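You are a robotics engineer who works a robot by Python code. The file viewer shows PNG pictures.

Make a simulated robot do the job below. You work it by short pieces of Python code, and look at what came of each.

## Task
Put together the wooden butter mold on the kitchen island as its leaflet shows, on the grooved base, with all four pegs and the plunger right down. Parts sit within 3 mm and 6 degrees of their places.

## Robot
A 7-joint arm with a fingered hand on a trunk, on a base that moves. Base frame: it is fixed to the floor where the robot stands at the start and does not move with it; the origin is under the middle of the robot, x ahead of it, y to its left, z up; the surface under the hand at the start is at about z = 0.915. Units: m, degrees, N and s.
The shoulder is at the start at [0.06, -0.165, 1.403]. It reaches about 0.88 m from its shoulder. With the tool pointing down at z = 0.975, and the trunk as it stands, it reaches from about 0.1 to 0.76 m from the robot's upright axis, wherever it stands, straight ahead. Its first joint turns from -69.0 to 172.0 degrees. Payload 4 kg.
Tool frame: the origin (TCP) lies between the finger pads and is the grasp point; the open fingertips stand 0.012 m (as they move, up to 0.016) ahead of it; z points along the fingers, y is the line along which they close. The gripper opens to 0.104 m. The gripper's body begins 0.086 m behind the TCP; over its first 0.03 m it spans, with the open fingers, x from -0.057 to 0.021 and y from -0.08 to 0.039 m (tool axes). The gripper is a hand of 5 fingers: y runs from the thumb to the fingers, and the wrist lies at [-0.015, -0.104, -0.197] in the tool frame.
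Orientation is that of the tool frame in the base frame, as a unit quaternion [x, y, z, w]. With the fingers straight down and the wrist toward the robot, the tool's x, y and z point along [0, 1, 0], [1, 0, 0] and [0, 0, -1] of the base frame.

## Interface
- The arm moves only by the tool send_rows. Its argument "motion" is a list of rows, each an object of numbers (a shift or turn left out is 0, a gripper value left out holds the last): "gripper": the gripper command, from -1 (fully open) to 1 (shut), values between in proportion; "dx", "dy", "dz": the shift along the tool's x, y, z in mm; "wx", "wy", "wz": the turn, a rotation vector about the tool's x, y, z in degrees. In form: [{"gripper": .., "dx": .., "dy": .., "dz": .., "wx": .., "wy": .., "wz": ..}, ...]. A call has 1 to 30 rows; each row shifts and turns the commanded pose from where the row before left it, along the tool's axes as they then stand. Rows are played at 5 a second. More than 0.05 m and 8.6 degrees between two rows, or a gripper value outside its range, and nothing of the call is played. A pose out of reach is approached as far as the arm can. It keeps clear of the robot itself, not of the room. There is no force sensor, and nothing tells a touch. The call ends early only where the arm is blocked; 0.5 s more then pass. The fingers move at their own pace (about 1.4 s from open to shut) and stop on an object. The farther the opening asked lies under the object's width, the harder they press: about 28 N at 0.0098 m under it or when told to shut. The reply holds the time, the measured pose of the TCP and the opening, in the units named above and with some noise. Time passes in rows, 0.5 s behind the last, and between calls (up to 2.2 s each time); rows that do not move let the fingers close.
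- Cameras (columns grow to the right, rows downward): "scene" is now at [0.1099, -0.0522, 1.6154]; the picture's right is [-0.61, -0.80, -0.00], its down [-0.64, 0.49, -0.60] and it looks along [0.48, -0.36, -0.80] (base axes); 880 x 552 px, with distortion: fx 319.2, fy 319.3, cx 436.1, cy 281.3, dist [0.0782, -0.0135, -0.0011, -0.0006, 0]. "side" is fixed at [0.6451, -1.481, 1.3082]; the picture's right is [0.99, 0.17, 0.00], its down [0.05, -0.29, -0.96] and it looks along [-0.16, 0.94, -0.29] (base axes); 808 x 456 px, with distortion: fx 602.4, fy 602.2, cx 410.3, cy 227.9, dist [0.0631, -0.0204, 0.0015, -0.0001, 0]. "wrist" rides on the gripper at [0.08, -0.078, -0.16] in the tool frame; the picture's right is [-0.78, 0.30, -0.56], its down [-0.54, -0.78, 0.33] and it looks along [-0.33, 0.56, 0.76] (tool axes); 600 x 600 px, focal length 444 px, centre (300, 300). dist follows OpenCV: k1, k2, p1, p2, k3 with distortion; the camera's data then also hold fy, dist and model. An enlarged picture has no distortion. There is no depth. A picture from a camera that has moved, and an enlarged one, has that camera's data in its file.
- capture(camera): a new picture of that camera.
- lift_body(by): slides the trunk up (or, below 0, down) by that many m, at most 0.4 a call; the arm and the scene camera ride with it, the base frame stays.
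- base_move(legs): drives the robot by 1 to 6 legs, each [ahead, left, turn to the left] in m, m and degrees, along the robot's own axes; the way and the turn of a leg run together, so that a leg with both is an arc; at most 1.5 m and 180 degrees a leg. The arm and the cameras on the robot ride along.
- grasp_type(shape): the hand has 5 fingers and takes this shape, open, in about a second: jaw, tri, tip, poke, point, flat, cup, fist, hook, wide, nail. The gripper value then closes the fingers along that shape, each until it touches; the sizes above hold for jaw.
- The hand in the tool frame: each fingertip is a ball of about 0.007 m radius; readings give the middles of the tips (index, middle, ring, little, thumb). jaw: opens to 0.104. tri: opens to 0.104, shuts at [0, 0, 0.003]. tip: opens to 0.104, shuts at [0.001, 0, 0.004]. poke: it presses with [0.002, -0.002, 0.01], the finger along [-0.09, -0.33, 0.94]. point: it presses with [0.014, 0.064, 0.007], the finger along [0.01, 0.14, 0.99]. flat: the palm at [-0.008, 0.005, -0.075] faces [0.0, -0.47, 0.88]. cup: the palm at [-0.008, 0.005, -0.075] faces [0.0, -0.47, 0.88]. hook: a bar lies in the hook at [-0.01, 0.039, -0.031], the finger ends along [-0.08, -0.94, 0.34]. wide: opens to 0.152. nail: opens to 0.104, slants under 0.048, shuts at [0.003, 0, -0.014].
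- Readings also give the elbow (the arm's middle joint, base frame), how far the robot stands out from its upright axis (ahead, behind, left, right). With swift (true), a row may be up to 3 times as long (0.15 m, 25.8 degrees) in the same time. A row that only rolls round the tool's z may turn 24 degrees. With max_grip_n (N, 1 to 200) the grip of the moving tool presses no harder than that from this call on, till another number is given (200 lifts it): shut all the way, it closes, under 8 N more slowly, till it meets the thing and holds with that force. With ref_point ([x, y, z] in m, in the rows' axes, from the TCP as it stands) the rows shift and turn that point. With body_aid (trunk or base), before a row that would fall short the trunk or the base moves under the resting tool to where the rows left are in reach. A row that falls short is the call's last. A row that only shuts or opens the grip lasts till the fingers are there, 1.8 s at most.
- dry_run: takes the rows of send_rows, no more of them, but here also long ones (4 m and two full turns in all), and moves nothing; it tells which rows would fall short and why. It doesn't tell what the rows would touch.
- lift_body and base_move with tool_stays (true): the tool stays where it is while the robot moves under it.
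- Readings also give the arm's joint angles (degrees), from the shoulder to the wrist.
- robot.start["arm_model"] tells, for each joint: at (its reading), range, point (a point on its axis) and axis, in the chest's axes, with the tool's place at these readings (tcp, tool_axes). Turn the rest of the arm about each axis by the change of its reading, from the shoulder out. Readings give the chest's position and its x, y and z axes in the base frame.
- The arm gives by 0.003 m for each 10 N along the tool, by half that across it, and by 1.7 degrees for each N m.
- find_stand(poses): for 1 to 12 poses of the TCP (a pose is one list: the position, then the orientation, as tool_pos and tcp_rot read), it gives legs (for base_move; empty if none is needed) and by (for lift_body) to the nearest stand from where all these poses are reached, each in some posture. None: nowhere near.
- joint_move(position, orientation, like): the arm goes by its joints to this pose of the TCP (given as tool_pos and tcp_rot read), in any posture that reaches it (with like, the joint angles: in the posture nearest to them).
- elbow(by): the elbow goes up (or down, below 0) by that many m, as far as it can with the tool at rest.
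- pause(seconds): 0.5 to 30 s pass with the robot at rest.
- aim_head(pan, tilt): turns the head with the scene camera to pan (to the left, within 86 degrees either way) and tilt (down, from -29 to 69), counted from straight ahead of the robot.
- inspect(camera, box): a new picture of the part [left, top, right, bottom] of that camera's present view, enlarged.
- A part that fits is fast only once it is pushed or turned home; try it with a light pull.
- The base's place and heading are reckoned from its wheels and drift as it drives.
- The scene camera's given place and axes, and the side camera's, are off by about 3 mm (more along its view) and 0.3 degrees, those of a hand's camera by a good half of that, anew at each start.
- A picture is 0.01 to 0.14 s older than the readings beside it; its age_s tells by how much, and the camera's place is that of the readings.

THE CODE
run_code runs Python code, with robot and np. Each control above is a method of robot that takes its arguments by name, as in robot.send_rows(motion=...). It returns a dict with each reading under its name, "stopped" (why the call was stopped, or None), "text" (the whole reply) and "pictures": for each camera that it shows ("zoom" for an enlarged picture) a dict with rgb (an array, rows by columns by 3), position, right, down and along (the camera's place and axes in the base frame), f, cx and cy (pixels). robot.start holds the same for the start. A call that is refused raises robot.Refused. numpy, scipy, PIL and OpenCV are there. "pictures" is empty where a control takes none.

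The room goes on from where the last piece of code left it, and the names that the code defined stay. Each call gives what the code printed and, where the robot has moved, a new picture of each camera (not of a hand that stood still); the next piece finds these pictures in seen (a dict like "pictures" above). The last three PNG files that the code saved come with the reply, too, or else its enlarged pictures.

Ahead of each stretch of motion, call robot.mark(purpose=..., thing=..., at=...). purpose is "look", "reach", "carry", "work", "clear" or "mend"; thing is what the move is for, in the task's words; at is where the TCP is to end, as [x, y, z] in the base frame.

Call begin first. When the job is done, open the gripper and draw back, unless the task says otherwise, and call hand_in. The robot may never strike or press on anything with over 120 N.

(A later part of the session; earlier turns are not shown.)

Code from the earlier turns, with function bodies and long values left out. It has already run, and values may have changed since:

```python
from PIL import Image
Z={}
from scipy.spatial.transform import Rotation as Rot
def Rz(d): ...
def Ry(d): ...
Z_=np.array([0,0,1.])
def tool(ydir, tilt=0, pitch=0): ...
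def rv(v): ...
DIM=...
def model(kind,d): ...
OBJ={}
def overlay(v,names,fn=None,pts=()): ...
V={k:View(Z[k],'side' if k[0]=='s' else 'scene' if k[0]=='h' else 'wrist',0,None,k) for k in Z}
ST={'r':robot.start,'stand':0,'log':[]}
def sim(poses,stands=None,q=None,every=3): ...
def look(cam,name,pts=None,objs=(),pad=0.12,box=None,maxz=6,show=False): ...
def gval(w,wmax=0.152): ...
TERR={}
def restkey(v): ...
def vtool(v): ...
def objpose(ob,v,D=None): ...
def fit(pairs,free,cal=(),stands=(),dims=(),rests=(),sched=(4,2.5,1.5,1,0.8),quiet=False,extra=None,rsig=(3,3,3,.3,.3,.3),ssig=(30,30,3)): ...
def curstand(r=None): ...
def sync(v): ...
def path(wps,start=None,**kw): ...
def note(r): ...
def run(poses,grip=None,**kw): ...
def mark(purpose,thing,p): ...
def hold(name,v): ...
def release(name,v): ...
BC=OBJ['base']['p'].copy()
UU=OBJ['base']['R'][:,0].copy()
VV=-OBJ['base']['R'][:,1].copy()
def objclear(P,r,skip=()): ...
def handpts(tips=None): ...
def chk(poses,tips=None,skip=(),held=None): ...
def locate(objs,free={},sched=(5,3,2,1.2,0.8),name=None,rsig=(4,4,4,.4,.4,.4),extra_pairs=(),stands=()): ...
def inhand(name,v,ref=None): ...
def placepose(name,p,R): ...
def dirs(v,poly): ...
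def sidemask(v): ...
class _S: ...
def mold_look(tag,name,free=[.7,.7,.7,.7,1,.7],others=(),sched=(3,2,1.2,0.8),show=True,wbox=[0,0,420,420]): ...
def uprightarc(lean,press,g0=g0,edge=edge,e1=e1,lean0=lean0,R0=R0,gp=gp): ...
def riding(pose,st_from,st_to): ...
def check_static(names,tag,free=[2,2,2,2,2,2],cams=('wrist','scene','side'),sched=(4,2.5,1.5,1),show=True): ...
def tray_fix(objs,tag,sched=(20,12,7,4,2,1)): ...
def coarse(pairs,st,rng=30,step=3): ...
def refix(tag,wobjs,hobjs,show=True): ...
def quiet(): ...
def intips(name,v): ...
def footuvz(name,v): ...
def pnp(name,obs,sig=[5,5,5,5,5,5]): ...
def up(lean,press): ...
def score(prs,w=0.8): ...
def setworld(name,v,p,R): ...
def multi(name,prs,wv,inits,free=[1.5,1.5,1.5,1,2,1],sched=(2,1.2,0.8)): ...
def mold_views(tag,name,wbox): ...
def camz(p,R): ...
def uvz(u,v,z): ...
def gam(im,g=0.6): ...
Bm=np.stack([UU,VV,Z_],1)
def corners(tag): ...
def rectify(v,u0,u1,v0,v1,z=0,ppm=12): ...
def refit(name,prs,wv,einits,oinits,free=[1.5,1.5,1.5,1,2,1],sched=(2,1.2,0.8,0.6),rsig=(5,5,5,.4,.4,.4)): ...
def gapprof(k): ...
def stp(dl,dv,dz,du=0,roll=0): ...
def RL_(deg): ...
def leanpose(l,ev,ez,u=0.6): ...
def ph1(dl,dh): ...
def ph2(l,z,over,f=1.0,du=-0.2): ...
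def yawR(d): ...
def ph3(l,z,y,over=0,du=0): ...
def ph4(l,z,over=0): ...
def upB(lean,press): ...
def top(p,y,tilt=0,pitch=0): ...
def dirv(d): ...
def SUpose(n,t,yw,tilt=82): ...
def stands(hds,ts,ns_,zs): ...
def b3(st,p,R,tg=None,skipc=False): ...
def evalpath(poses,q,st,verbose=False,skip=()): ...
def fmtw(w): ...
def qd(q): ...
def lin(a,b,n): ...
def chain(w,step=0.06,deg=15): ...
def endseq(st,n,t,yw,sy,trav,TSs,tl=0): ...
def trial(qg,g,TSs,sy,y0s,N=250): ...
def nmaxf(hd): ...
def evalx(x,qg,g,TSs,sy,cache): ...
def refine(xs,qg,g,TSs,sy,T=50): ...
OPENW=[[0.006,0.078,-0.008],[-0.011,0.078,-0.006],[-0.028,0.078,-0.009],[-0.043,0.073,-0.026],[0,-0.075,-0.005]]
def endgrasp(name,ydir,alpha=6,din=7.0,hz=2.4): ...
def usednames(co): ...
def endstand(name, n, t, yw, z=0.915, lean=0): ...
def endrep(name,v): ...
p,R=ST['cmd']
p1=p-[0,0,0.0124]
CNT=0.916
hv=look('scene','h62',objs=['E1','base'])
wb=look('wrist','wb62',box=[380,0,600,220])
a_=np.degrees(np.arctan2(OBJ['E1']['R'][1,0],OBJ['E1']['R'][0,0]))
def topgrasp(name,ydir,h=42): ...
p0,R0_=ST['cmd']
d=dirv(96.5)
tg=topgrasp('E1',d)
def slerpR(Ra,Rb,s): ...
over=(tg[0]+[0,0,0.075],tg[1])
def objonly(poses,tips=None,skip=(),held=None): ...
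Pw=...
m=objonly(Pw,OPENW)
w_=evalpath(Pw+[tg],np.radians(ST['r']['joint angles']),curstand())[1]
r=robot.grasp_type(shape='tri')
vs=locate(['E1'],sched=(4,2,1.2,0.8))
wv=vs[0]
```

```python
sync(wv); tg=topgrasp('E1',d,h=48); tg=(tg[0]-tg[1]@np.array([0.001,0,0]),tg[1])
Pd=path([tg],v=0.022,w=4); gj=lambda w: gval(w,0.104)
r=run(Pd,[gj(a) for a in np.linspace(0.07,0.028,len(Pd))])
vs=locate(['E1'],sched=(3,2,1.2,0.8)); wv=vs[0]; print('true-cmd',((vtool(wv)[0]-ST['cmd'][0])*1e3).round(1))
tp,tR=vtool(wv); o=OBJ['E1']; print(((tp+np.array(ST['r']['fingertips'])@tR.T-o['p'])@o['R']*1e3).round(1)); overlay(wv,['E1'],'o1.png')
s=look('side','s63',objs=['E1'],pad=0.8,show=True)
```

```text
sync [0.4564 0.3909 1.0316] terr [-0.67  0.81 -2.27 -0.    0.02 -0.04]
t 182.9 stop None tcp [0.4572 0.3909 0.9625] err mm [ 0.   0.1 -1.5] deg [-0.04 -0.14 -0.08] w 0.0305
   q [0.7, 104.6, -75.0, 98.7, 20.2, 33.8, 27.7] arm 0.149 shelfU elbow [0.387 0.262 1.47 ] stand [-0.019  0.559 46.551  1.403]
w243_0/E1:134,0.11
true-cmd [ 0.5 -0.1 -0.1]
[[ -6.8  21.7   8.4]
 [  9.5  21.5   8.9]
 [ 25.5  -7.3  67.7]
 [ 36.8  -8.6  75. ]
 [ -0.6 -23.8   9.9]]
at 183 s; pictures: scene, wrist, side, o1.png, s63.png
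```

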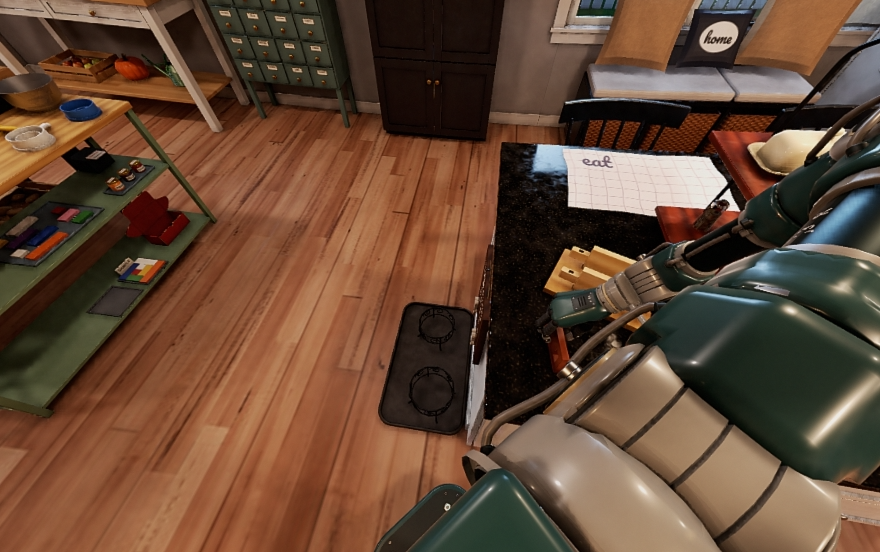

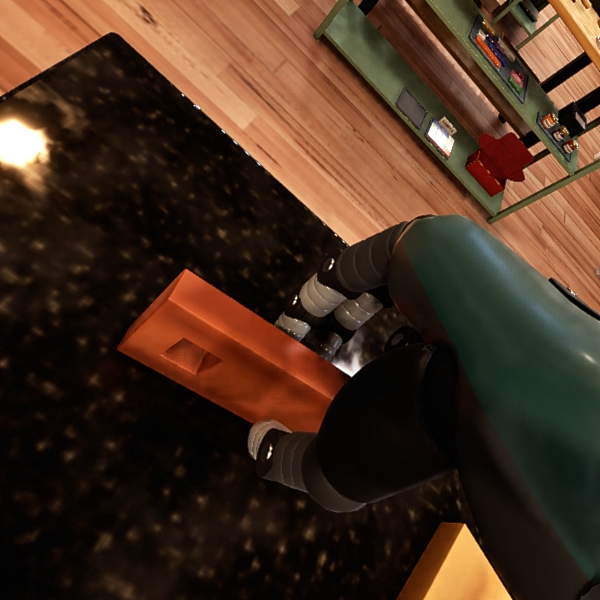

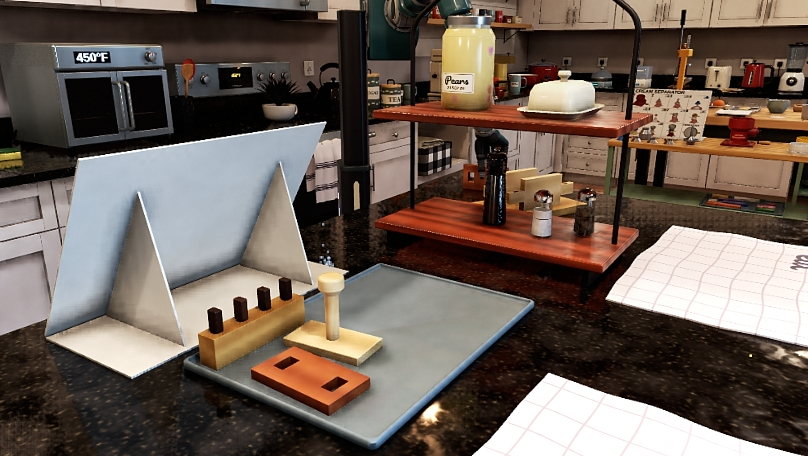

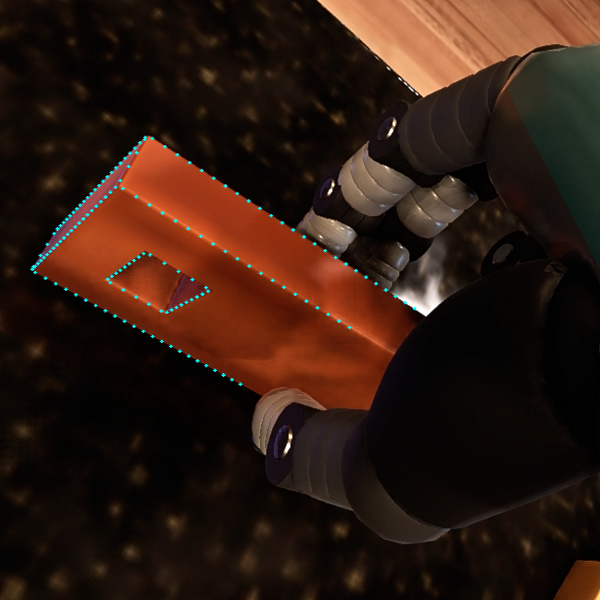

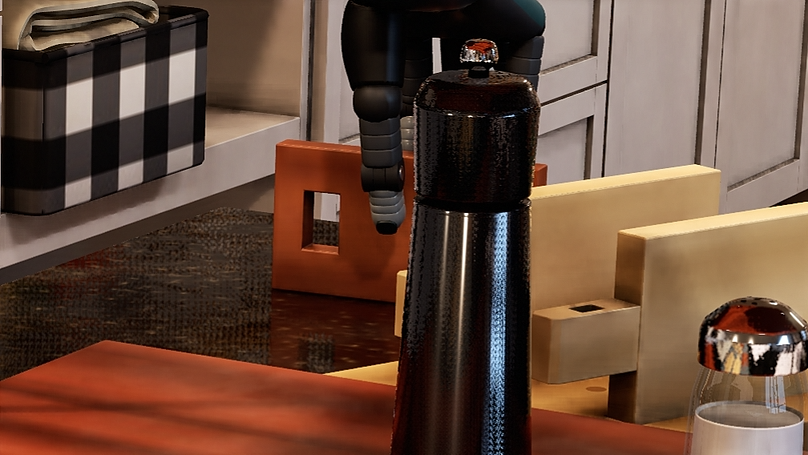

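```python
sync(wv); p,R=ST['cmd']; p1=p+R@np.array([0,0.001,0])
r=run([(p1,R),(p1,R)],[gj(0.017),1.0],max_grip_n=25)
wv=look('wrist','w64',objs=['E1']); hv=look('scene','h64',objs=['E1','base'])
fit([(wv,'E1'),(hv,'E1'),(hv,'base'),(hv,'A'),(hv,'B')],{'E1':[2,2,0.3,2,0.5,2]},rests=[wv],sched=(3,2,1),rsig=(3,3,3,.3,.3,.3))
endrep('E1',wv); hold('E1',wv); ref=OBJ['E1']['R'].copy(); inhand('E1',wv,ref); print(OBJ['E1']['R'].round(3)); sync(wv)
def endpose(name,sg,u,z=0,v=0):
    o=OBJ[name]; Y=sg*UU*np.sign(o['R'][1,1]); Zc=-Z_*np.sign(o['R'][2,2]); R=np.stack([np.cross(Y,Zc),Y,Zc],1)
    return placepose(name,uvz(sg*u,v,35+z),R)
p0,R0_=ST['cmd']; pre=endpose('E1',1,117,5); m1=endpose('E1',1,150,22,-85)
Pc=path([(p0+[0.008,0.008,0.03],R0_),(m1[0],slerpR(R0_,pre[1],0.65)),endpose('E1',1,130,12,-12),pre],v=0.035,w=7)
m=objonly(Pc,held='E1'); w_=evalpath(Pc+[endpose('E1',1,67)],np.radians(ST['r']['joint angles']),curstand()); print(fmtw(w_[1]),qd(w_[0]))
assert m>0.003 and w_[1]['e']<0.001 and w_[1]['jm']>8 and w_[1]['hand']>0.03
mark('carry','end board',endpose('E1',1,67)[0])
r=run(Pc)
def end_look(tag,name,others=('A','B'),free=[1,1,1,1,1,1],sched=(4,2.5,1.5,0.9),side=True):
    wv=look('wrist','w'+tag,objs=[name],pad=0.35); hv=look('scene','h'+tag,objs=['base',name]); vs=[wv,hv]
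    if side: vs.append(sidemask(look('side','s'+tag,objs=[name,'base'])))
    prs=[(v,o) for v in vs for o in (name,'base',*others)]
    fit(prs,{name:free},rests=[wv],stands=[ST['stand']],sched=sched,ssig=(1,1,0.1),rsig=(4,4,4,.4,.4,.4))
    for v in vs: overlay(v,[name,'base',*others],v.name+'.png')
    enduvz(name,wv); print('true-cmd (uvz)',((vtool(wv)[0]-ST['cmd'][0])@Bm*1e3).round(2),'terr',TERR[restkey(wv)].round(2)); return wv
def enduvz(name,v):
    p,R=objpose(OBJ[name],v); X=R[:,0]*np.sign(R[:,0]@VV); Zc=R[:,2]*np.sign(R[2,2])
    print(name,'centre',((p-BC)@Bm*1e3).round(1),'near mortise',((p-0.04*X-BC)@Bm*1e3).round(1),'far mortise',((p+0.04*X-BC)@Bm*1e3).round(1),'lean to +u %.1f'%np.degrees(np.arcsin(Zc@UU)))
wv=end_look('65','E1'); inhand('E1',wv,ref)
```

```text
sync [0.4576 0.3908 0.9639] terr [-0.23  0.66 -0.93 -0.25 -0.04  0.01]
t 184.6 stop None tcp [0.457  0.392  0.9648] err mm [-0.5  0.2  0.9] deg [-0.02 -0.02  0.01] w 0.0121
   q [0.7, 104.6, -74.8, 98.8, 20.1, 33.7, 27.9] arm 0.150 shelfU elbow [0.387 0.262 1.47 ] stand [-0.019  0.559 46.551  1.403]
w64/E1:151,0.09 h64/E1:79,0.12 h64/base:32,0.26 h64/A:88,0.24 h64/B:69,0.24
E1 centre [0.4572 0.391  0.951 ] foot z-0.915 [1.5 0.9 1.3 0.6] Z [-0.001  0.047  0.999] yaw 3.9
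E1 p [ 0.2 -0.5 12. ] rel rot [0. 0. 0.] tips in part [[-7.1, 13.3, 8.3], [9.0, 13.0, 10.4], [0.5, -9.8, 9.9]]
[[-0.999 -0.044 -0.007]
 [-0.044  0.998  0.043]
 [ 0.005  0.044 -0.999]]
sync [0.4574 0.3916 0.963 ] terr [ 0.12  0.3  -2.64 -0.12 -0.03 -0.02]
base76 base66 base42 base23 base26 base31 base32 base20 base10 base5
e 0.000 arm 0.072 jm 38.851 selfc 0.266 hand 0.068 [-22  88 -32  51   1  52  69]
t 187.2 stop None tcp [0.6864 0.3702 0.9841] err mm [ 1.8  0.4 -1.9] deg [-0.06  0.17  0.2 ] w 0.0116
   q [-10.4, 85.8, -32.0, 54.3, -14.7, 48.2, 80.3] arm 0.121 shelfU elbow [0.394 0.264 1.364] stand [-0.019  0.559 46.551  1.402]
w65/E1:125,0.13 w65/base:20,0.44 w65/A:62,0.21 w65/B:87,0.20 h65/E1:121,0.37 h65/base:98,0.03 h65/A:119,0.27 h65/B:165,0.24 s65/E1:126,0.17 s65/base:46,0.25 s65/A:208,0.18 s65/B:57,0.18
E1 centre [118.7   1.4  39.6] near mortise [117.2 -38.5  39.1] far mortise [120.3  41.4  40. ] lean to +u -0.5
true-cmd (uvz) [1.04 1.72 0.77] terr [ 0.16  0.12  0.22  0.18 -0.01 -0.03]
E1 p [ 0.4  0.1 13.3] rel rot [-0.27 -0.77 -2.1 ] tips in part [[-9.2, 12.2, 11.2], [9.8, 12.0, 11.5], [0.5, -10.5, 11.2]]
at 187 s; pictures: scene, wrist, side, w65.png, h65.png, s65.png
```

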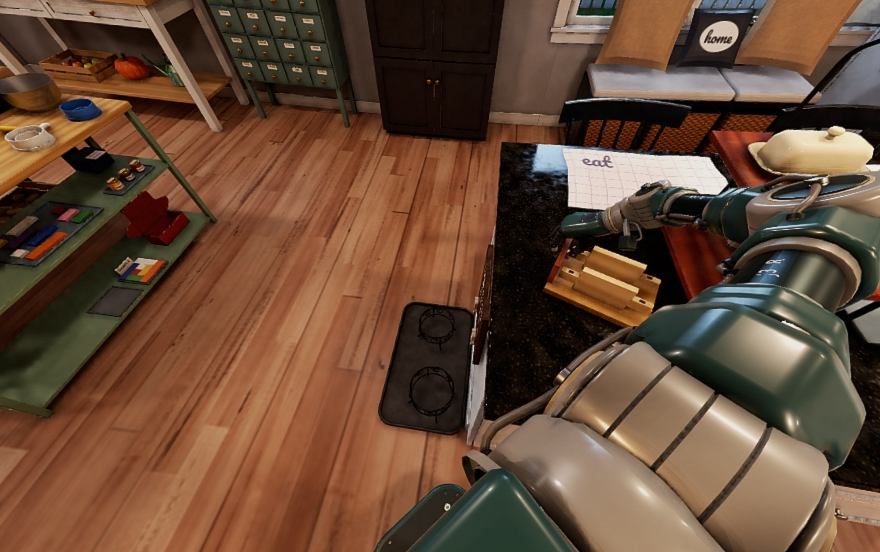

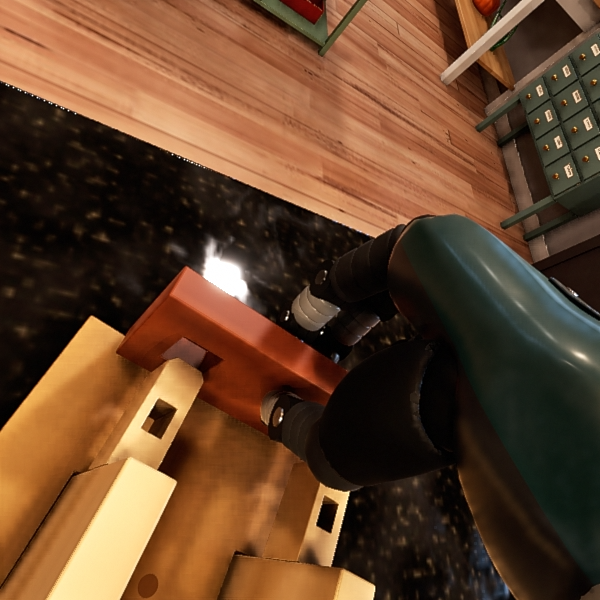

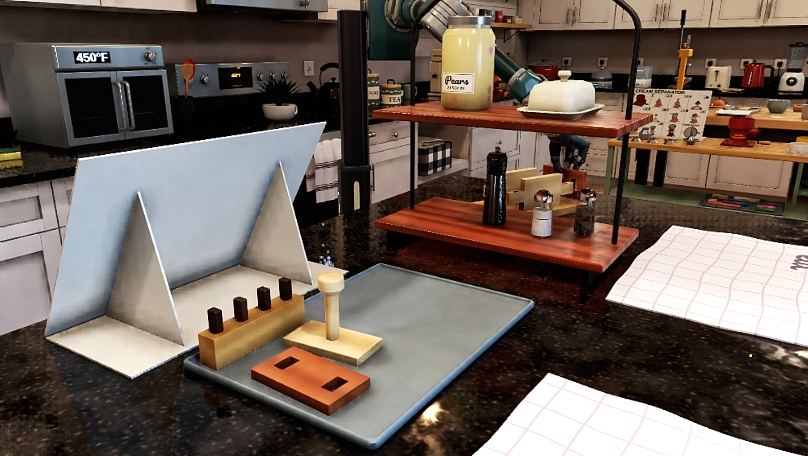

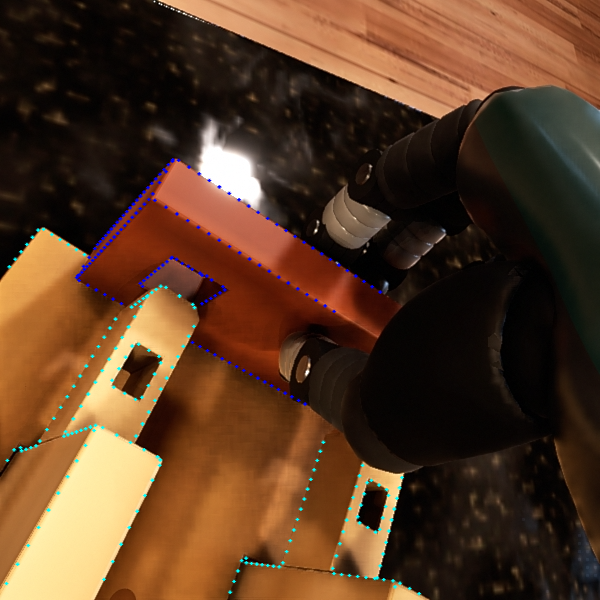

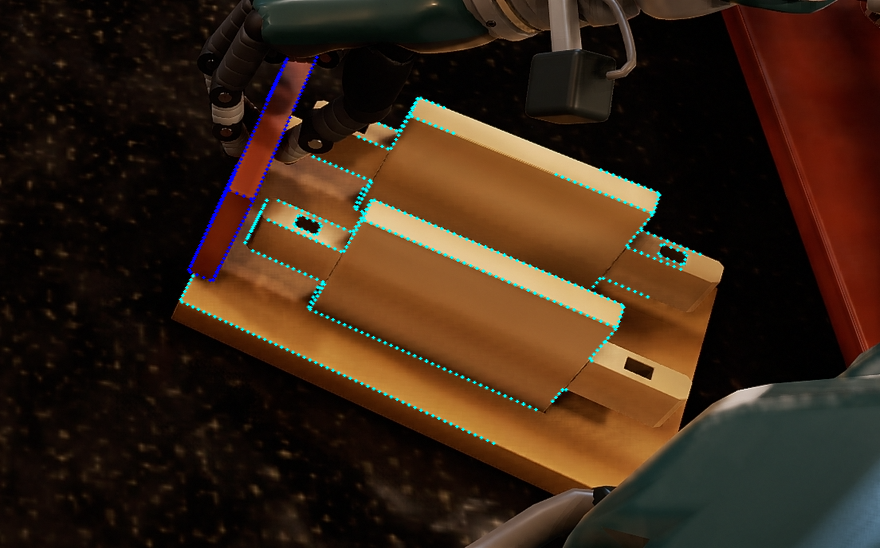

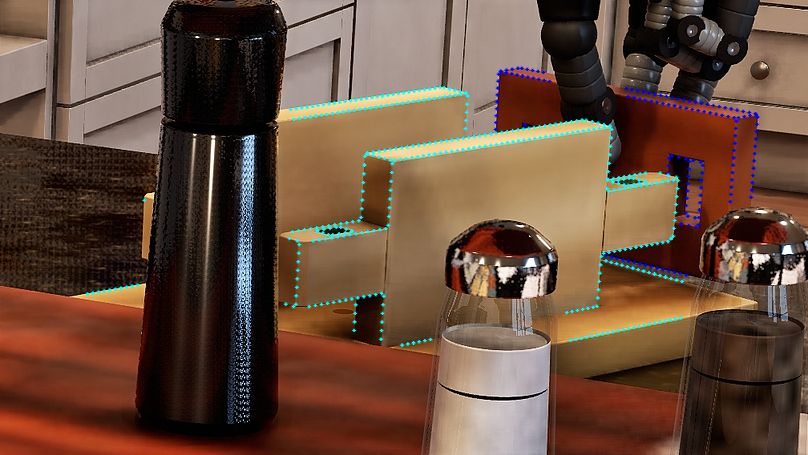

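```python
def siderep():
    for k in 'AB':
        o=OBJ[k]; X=o['R'][:,0]*np.sign(o['R'][:,0]@UU); print(k,'left tip',((o['p']+0.1*X-BC)@Bm*1e3).round(1),'right tip',((o['p']-0.1*X-BC)@Bm*1e3).round(1),'lean %.1f'%np.degrees(np.arcsin(o['R'][:,2]@VV*np.sign(o['R'][2,2]))))
vs=[V['w65'],V['h65'],V['s65']]
fit([(v,o) for v in vs for o in ('E1','base','A','B')],{'E1':[1]*6,'A':[.5,.5,.2,.4,.2,.3],'B':[.5,.5,.2,.4,.2,.3]},rests=[wv],stands=[ST['stand']],sched=(1.5,0.9),ssig=(1,1,0.1),rsig=(4,4,4,.4,.4,.4),quiet=True); siderep(); enduvz('E1',wv)
sync(wv); tgt=endpose('E1',1,112.8,-0.3,0.5)
Pc=path([endpose('E1',1,114.5,1.8,0.5),tgt],v=0.004,w=1.5)
r=run(Pc); wv=end_look('66','E1',sched=(2.5,1.5,0.9)); inhand('E1',wv,ref)
```

```text
A left tip [99.6 41.2 35.1] right tip [-100.4   39.3   35.2] lean 0.2
B left tip [ 99.8 -39.3  35.2] right tip [-100.2  -40.5   34.6] lean 0.2
E1 centre [118.8   1.4  39.5] near mortise [117.2 -38.6  39.1] far mortise [120.4  41.3  39.9] lean to +u -0.4
sync [0.6865 0.37   0.9871] terr [ 0.04  0.02  0.48  0.19  0.04 -0.08]
t 189.5 stop None tcp [0.6808 0.364  0.9825] err mm [-2.7 -0.9  0.2] deg [ 0.11 -0.32  0.12] w 0.0117
   q [-13.7, 87.1, -32.6, 55.7, -9.5, 46.1, 78.8] arm 0.117 shelfU elbow [0.394 0.263 1.371] stand [-0.019  0.56  46.545  1.402]
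w66/E1:124,0.08 w66/base:30,0.11 w66/A:55,0.19 w66/B:93,0.19 h66/E1:111,0.30 h66/base:99,0.03 h66/A:100,0.24 h66/B:174,0.21 s66/E1:102,0.18 s66/base:34,0.28 s66/A:199,0.18 s66/B:56,0.16
E1 centre [111.4  -0.5  35.2] near mortise [113.2 -40.4  35.2] far mortise [109.7  39.5  35.3] lean to +u 0.2
true-cmd (uvz) [-1.34 -1.48  0.51] terr [ 0.87  0.21  0.73 -0.05  0.15 -0.02]
E1 p [-0.   0.3 13.5] rel rot [-0.12 -0.77  0.51] tips in part [[-8.3, 11.6, 11.0], [9.5, 11.2, 10.9], [0.5, -10.6, 11.4]]
at 189 s; pictures: scene, wrist, side, w66.png, h66.png, s66.png
```

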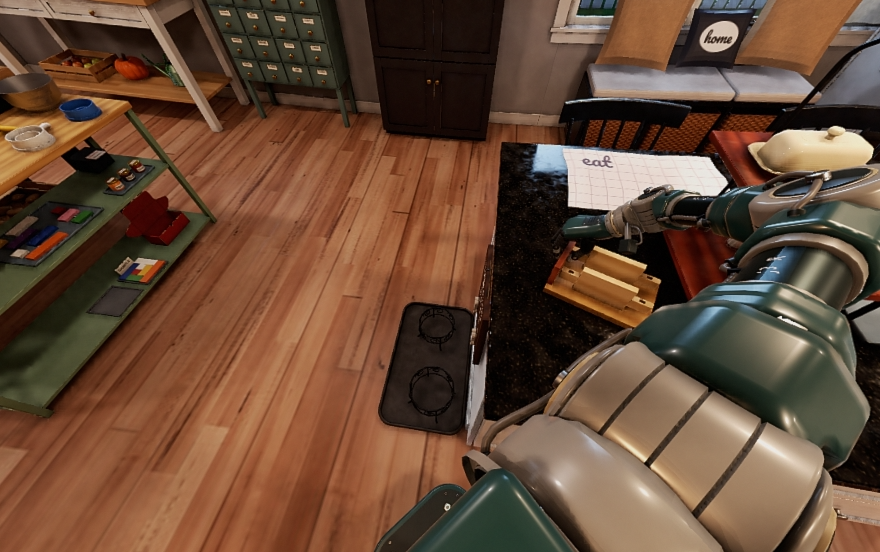

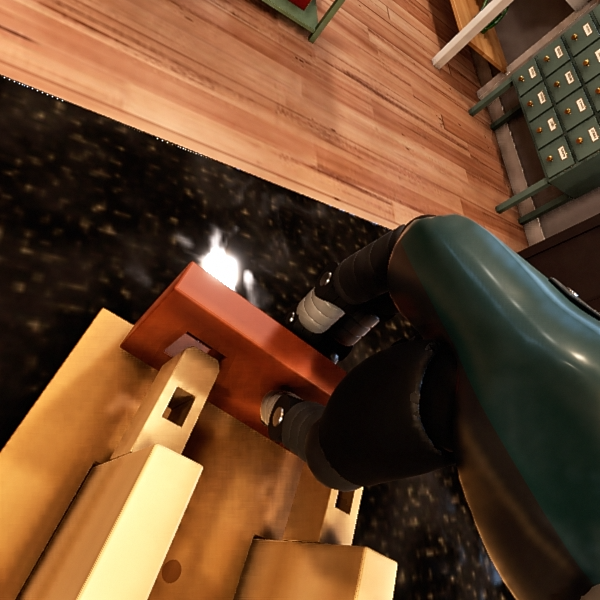

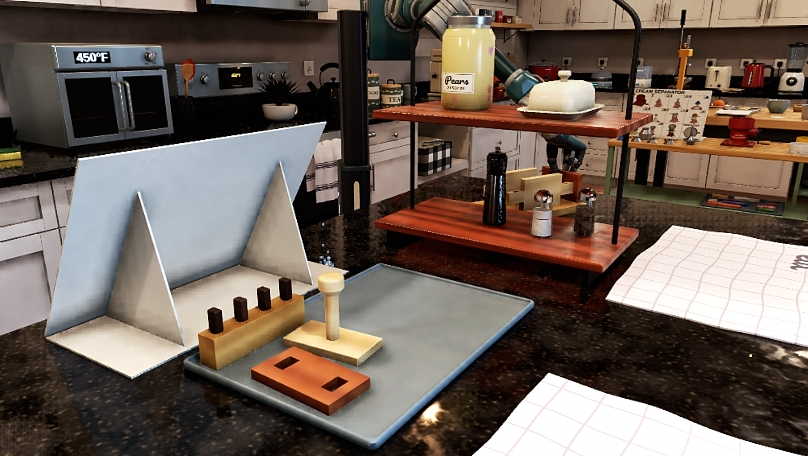

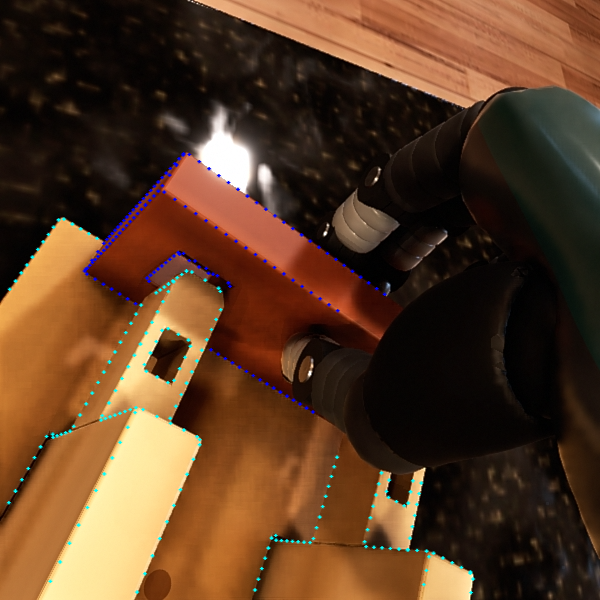

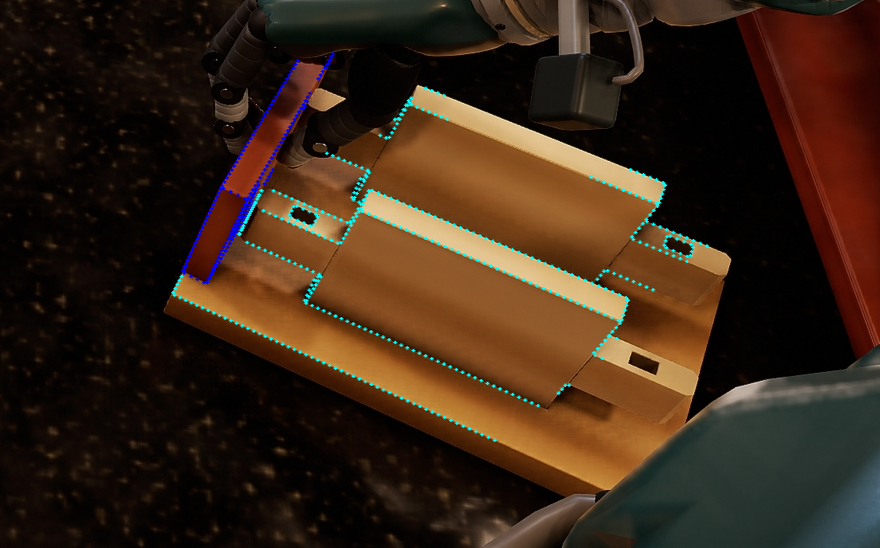

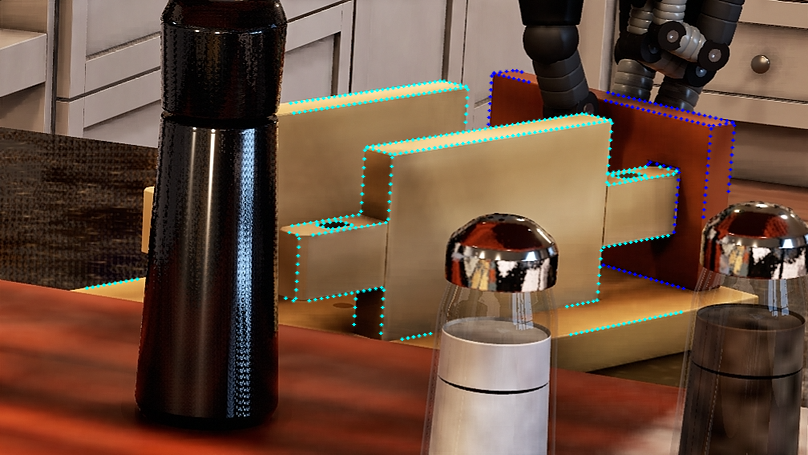

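```python
p,R=ST['cmd']; c0=objpose(OBJ['E1'],wv)[0]
def yawE(d):  # +d: the far (+v) end goes to +u
    a=rv(np.radians(d)*Z_); return a if (a@VV)@UU*d>=0 else a.T
def slide(du,dv,y,dz=0): return p+(du*UU+dv*VV)/1e3+[0,0,dz/1e3],yawE(y)@R
seq=[slide(0,0.8,0.7),slide(-1.5,1.3,1.3),slide(-4.5,1.3,1.4),slide(-8,1.3,1.4),slide(-11,1.3,1.4),slide(-12.5,1.3,1.4)]
mark('work','end board',slide(-44.4,1.3,1.4)[0])
r=run(seq)
wv=end_look('67','E1',sched=(3,2,1.3,0.9)); inhand('E1',wv,ref)
```

```text
t 191.2 stop None tcp [0.6775 0.3528 0.984 ] err mm [-2.3 -0.1  1.7] deg [0.17 0.09 0.01] w 0.0115
   q [-14.6, 87.0, -32.6, 53.6, -8.3, 48.9, 76.7] arm 0.104 shelfU elbow [0.394 0.262 1.37 ] stand [-0.019  0.56  46.541  1.402]
w67/E1:111,0.12 w67/base:39,0.07 w67/A:42,0.19 w67/B:81,0.23 h67/E1:110,0.28 h67/base:119,0.05 h67/A:83,0.22 h67/B:152,0.19 s67/E1:116,0.16 s67/base:34,0.28 s67/A:191,0.16 s67/B:56,0.17
E1 centre [98.5  1.7 35.7] near mortise [ 99.  -38.3  35.6] far mortise [98.  41.7 35.8] lean to +u 0.1
true-cmd (uvz) [-1.56 -0.76  0.9 ] terr [ 0.92 -1.03 -0.38 -0.09  0.21 -0.06]
E1 p [-0.3  0.1 13.4] rel rot [-0.33 -1.23 -0.03] tips in part [[-8.4, 11.9, 10.9], [9.4, 11.4, 10.7], [0.2, -10.4, 11.3]]
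at 191 s; pictures: scene, wrist, side, w67.png, h67.png, s67.png
```

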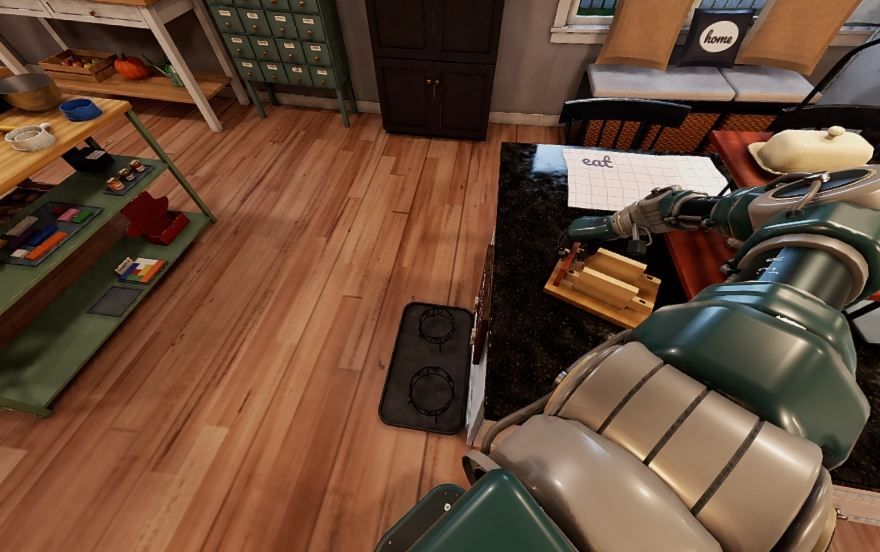

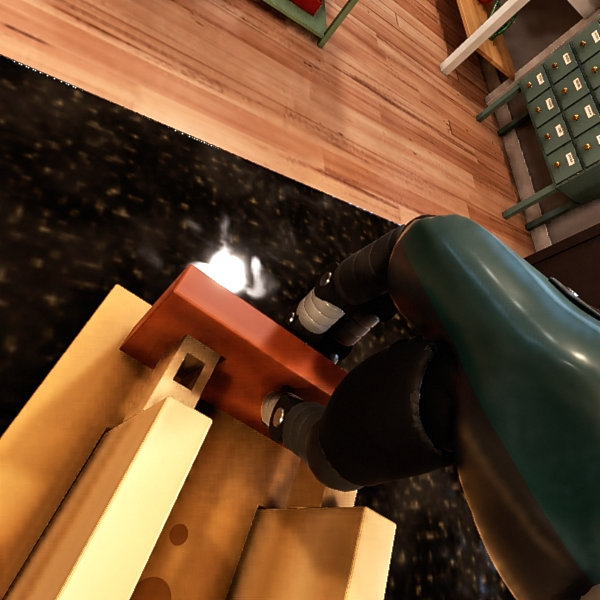

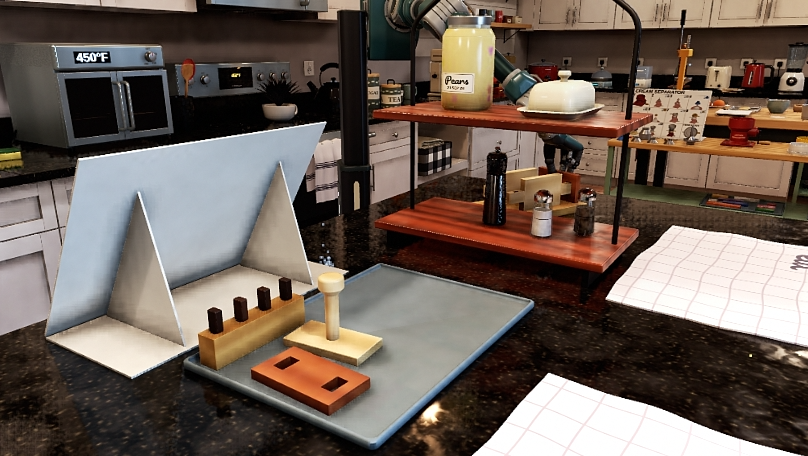

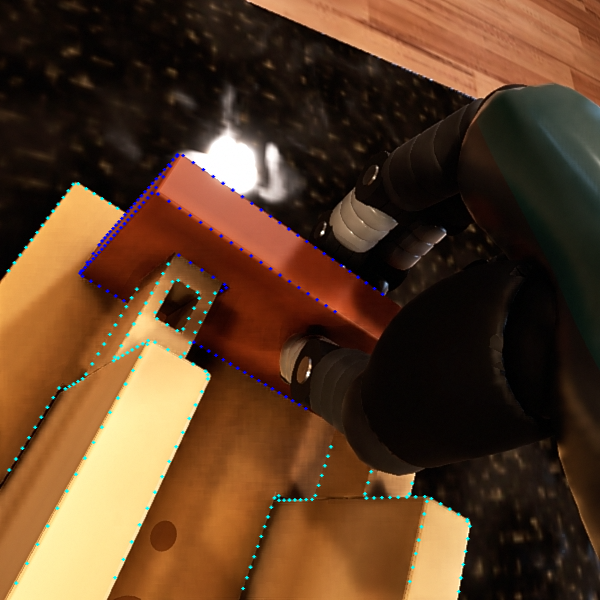

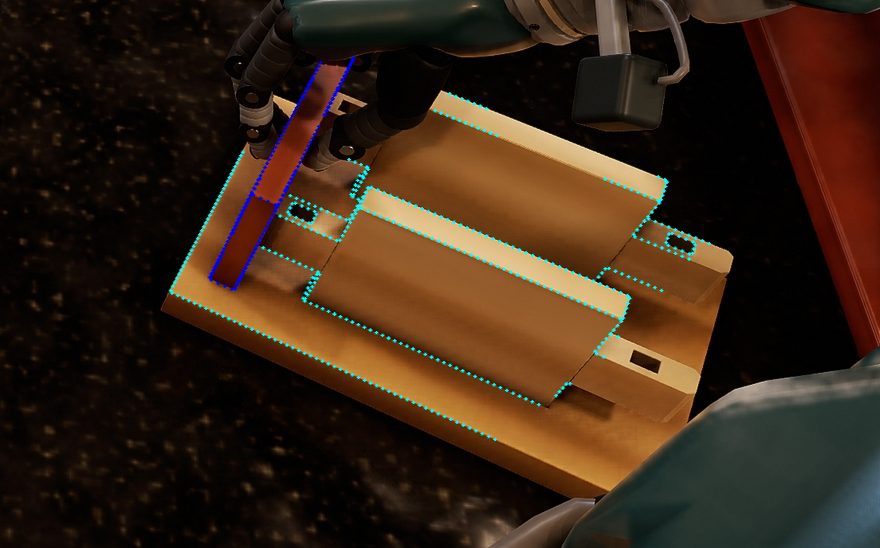

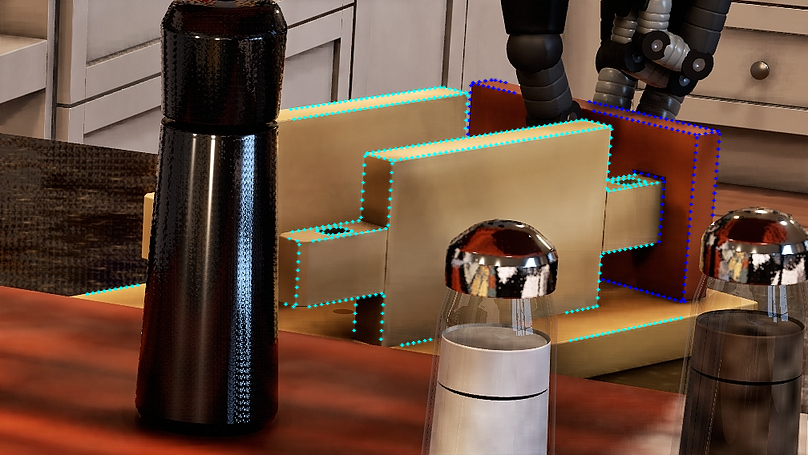

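```python
p,R=ST['cmd']
seq=[slide(-2.5,-0.4,0.2,-0.3),slide(-7.5,-0.7,0.4,-0.5),slide(-13.5,-0.9,0.4,-0.5),slide(-19.5,-1.0,0.4,-0.5),slide(-25,-1.1,0.4,-0.5),slide(-29,-1.2,0.4,-0.5),slide(-31.3,-1.2,0.4,-0.5),slide(-32.3,-1.2,0.4,-0.5)]
r=run(seq)
wv=end_look('68','E1',sched=(3,2,1.3,0.9)); inhand('E1',wv,ref)
vs=[V['w68'],V['h68'],V['s68']]
fit([(v,o) for v in vs for o in ('E1','base','A','B')],{'E1':[1]*6,'A':[.7,.7,.3,.5,.3,.4],'B':[.7,.7,.3,.5,.3,.4]},rests=[wv],stands=[ST['stand']],sched=(1.5,0.9),ssig=(1,1,0.1),rsig=(4,4,4,.4,.4,.4),quiet=True); siderep(); enduvz('E1',wv)
```

```text
t 192.9 stop None tcp [0.6647 0.3238 0.9826] err mm [-1.5  0.2  0.9] deg [0.25 0.05 0.01] w 0.0115
   q [-20.9, 89.2, -34.9, 52.3, 3.0, 51.7, 68.8] arm 0.075 shelfU elbow [0.395 0.262 1.381] stand [-0.019  0.56  46.546  1.402]
w68/E1:99,0.09 w68/base:69,0.05 w68/A:17,0.36 w68/B:70,0.27 h68/E1:96,0.24 h68/base:130,0.05 h68/A:81,0.23 h68/B:149,0.20 s68/E1:82,0.17 s68/base:38,0.27 s68/A:168,0.18 s68/B:47,0.12
E1 centre [66.7  0.9 35.3] near mortise [ 66.8 -39.1  35.4] far mortise [66.7 40.9 35.3] lean to +u -0.2
true-cmd (uvz) [-0.98 -0.35  0.84] terr [ 0.88 -0.63  0.33 -0.05  0.25  0.12]
E1 p [-0.3  0.  13.3] rel rot [-0.49 -1.08 -0.11] tips in part [[-8.4, 12.0, 10.7], [9.4, 11.4, 10.5], [0.2, -10.3, 11.2]]
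A left tip [99.5 41.3 35. ] right tip [-100.5   39.3   35.2] lean 0.1
B left tip [ 99.5 -39.3  35.2] right tip [-100.5  -40.5   34.7] lean 0.1
E1 centre [66.6  0.9 35.3] near mortise [ 66.6 -39.1  35.4] far mortise [66.6 40.9 35.3] lean to +u -0.2
at 193 s; pictures: scene, wrist, side, w68.png, h68.png, s68.png
```

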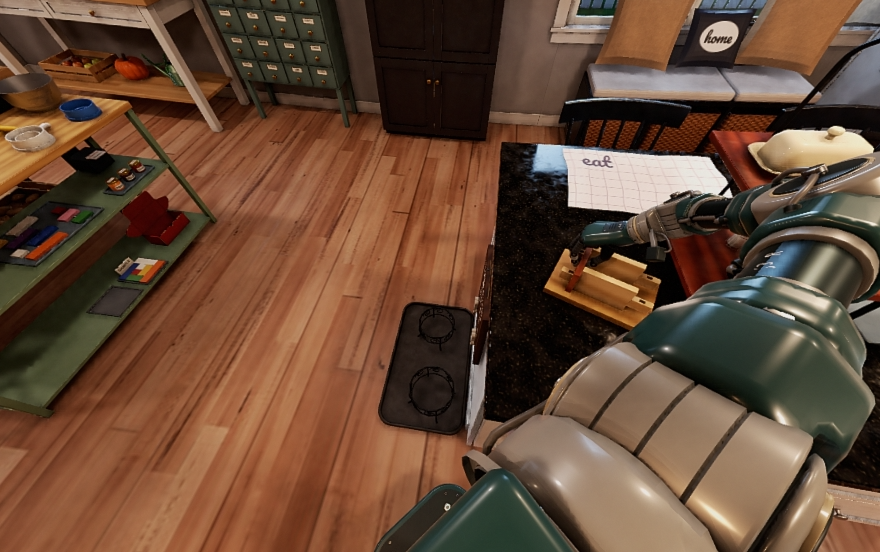

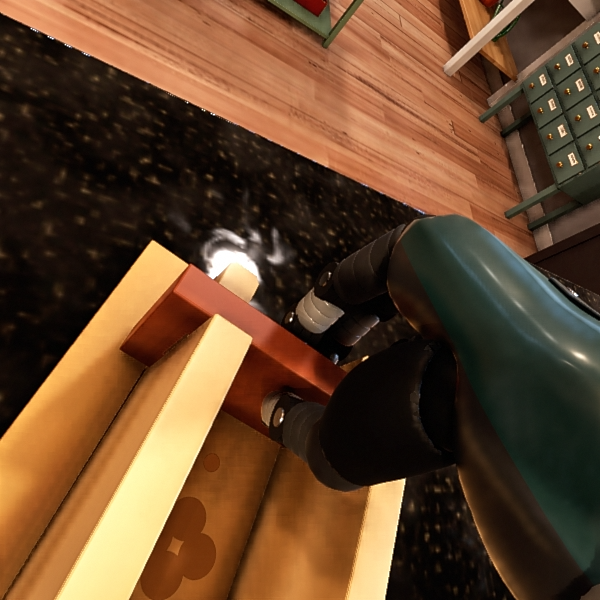

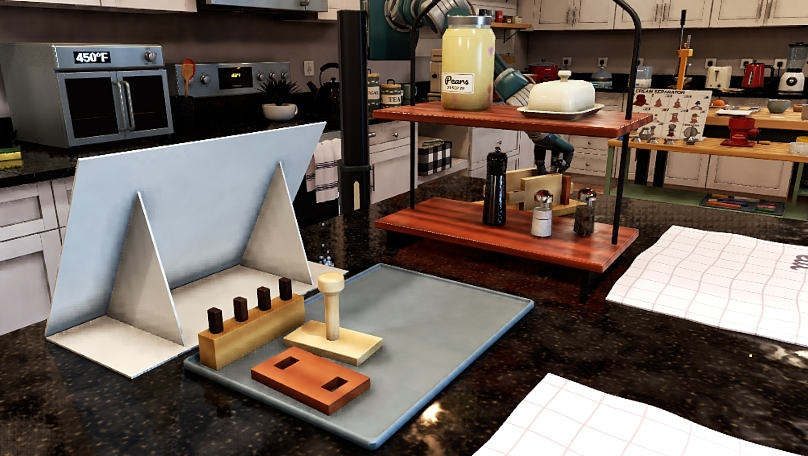

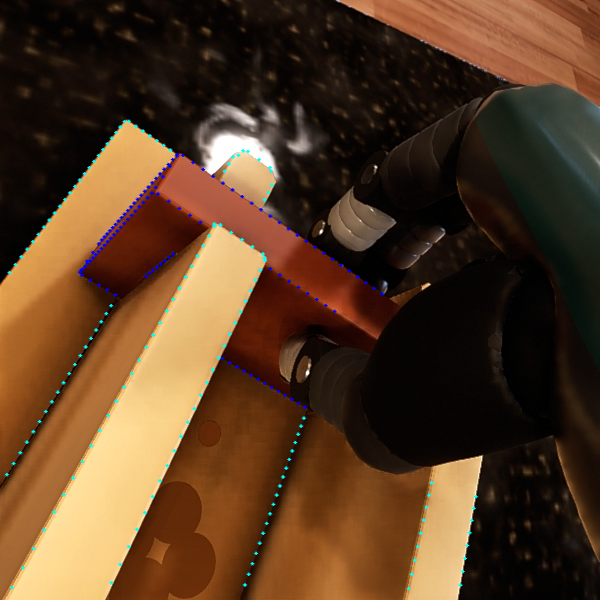

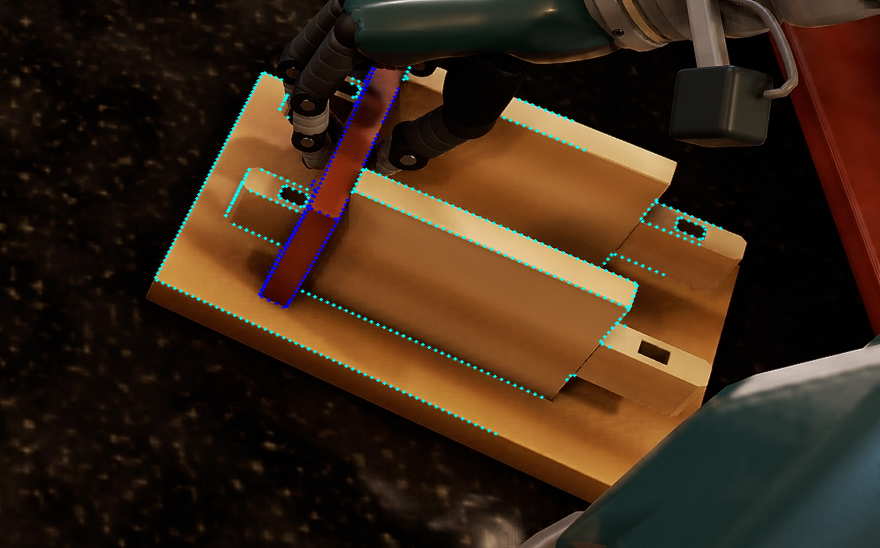

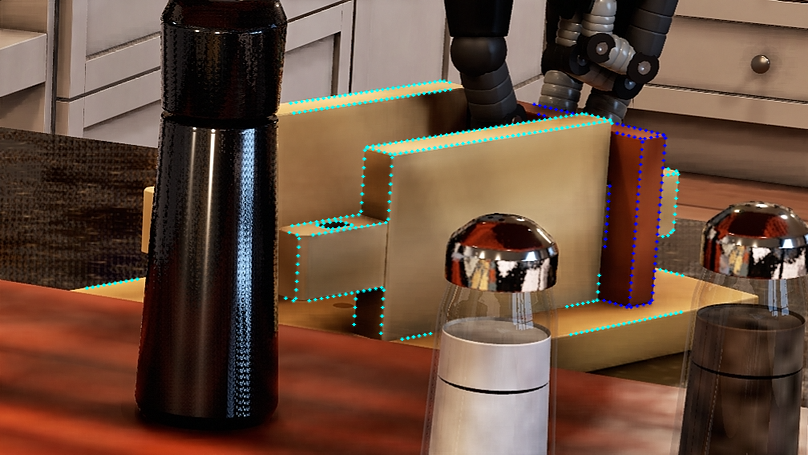

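```python
import os,glob
fs=sorted(glob.glob('*.png'),key=os.path.getmtime); print(os.getcwd(),len(fs)); print([f for f in fs if not f[0].isdigit()][:80]); print(list(Z.keys()) if isinstance(Z,dict) else type(Z))
s=look('side','speg',pts=[np.array([0.6075,-0.654,0.955]),np.array([0.6075,-0.534,1.0]),np.array([0.6075,-0.654,1.0])],pad=0.3); Image.fromarray(gam(s.rgb)).save('speg.png')
```

```text
/workdir/runs/start0 117
['z1.png', 'z2.png', 'z3.png', 's_sides.png', 's_ends.png', 's_pegs.png', 'h_tray.png', 'h_base.png', 's_base.png', 'h_foot.png', 's_hand.png', 'h_hand.png', 'o_h_hand.png', 'o_s_hand.png', 's_A.png', 's_E2.png', 's_E1.png', 'h_shelf.png', 'w0.png', 's_pegs2.png', 's_aisle.png', 'w3f.png', 's3.png', 's5.png', 'w5.png', 's6.png', 'w6.png', 's10.png', 'w10.png', 's12.png', 's14c.png', 's15.png', 'w15.png', 'w21b.png', 'w21c.png', 'h21.png', 's21.png', 'wb22.png', 'h22.png', 's22.png', 'wr25.png', 'sc25.png', 'si25.png', 'hz.png', 'o3.png', 'wb39.png', 'h39.png', 's39.png', 'wb40.png', 'h40.png', 's40.png', 'wz1.png', 'hz1.png', 'wz2.png', 'wz1b.png', 'hz1b.png', 'wz2b.png', 'wz1c.png', 'hz1c.png', 'wz2c.png', 'cmp.png', 'hz6.png', 'hz1d.png', 'wz1d.png', 'wz2d.png', 'w43.png', 'wz1e.png', 'hz1e.png', 'wz2e.png', 'c1.png', 'c2.png', 'wz1f.png', 'hz1f.png', 'wz2f.png', 'w46.png', 'h46.png', 's46.png', 'w47.png', 'h47.png', 's47.png']
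['s_sides', 's_ends', 's_pegs', 'h_tray', 'h_base', 's_base', 'h_foot', 's_hand', 'h_hand', 's_A', 's_E2', 's_E1', 'h_shelf', 'w0', 's_pegs2', 's_aisle']
at 193 s; pictures: speg.png
```

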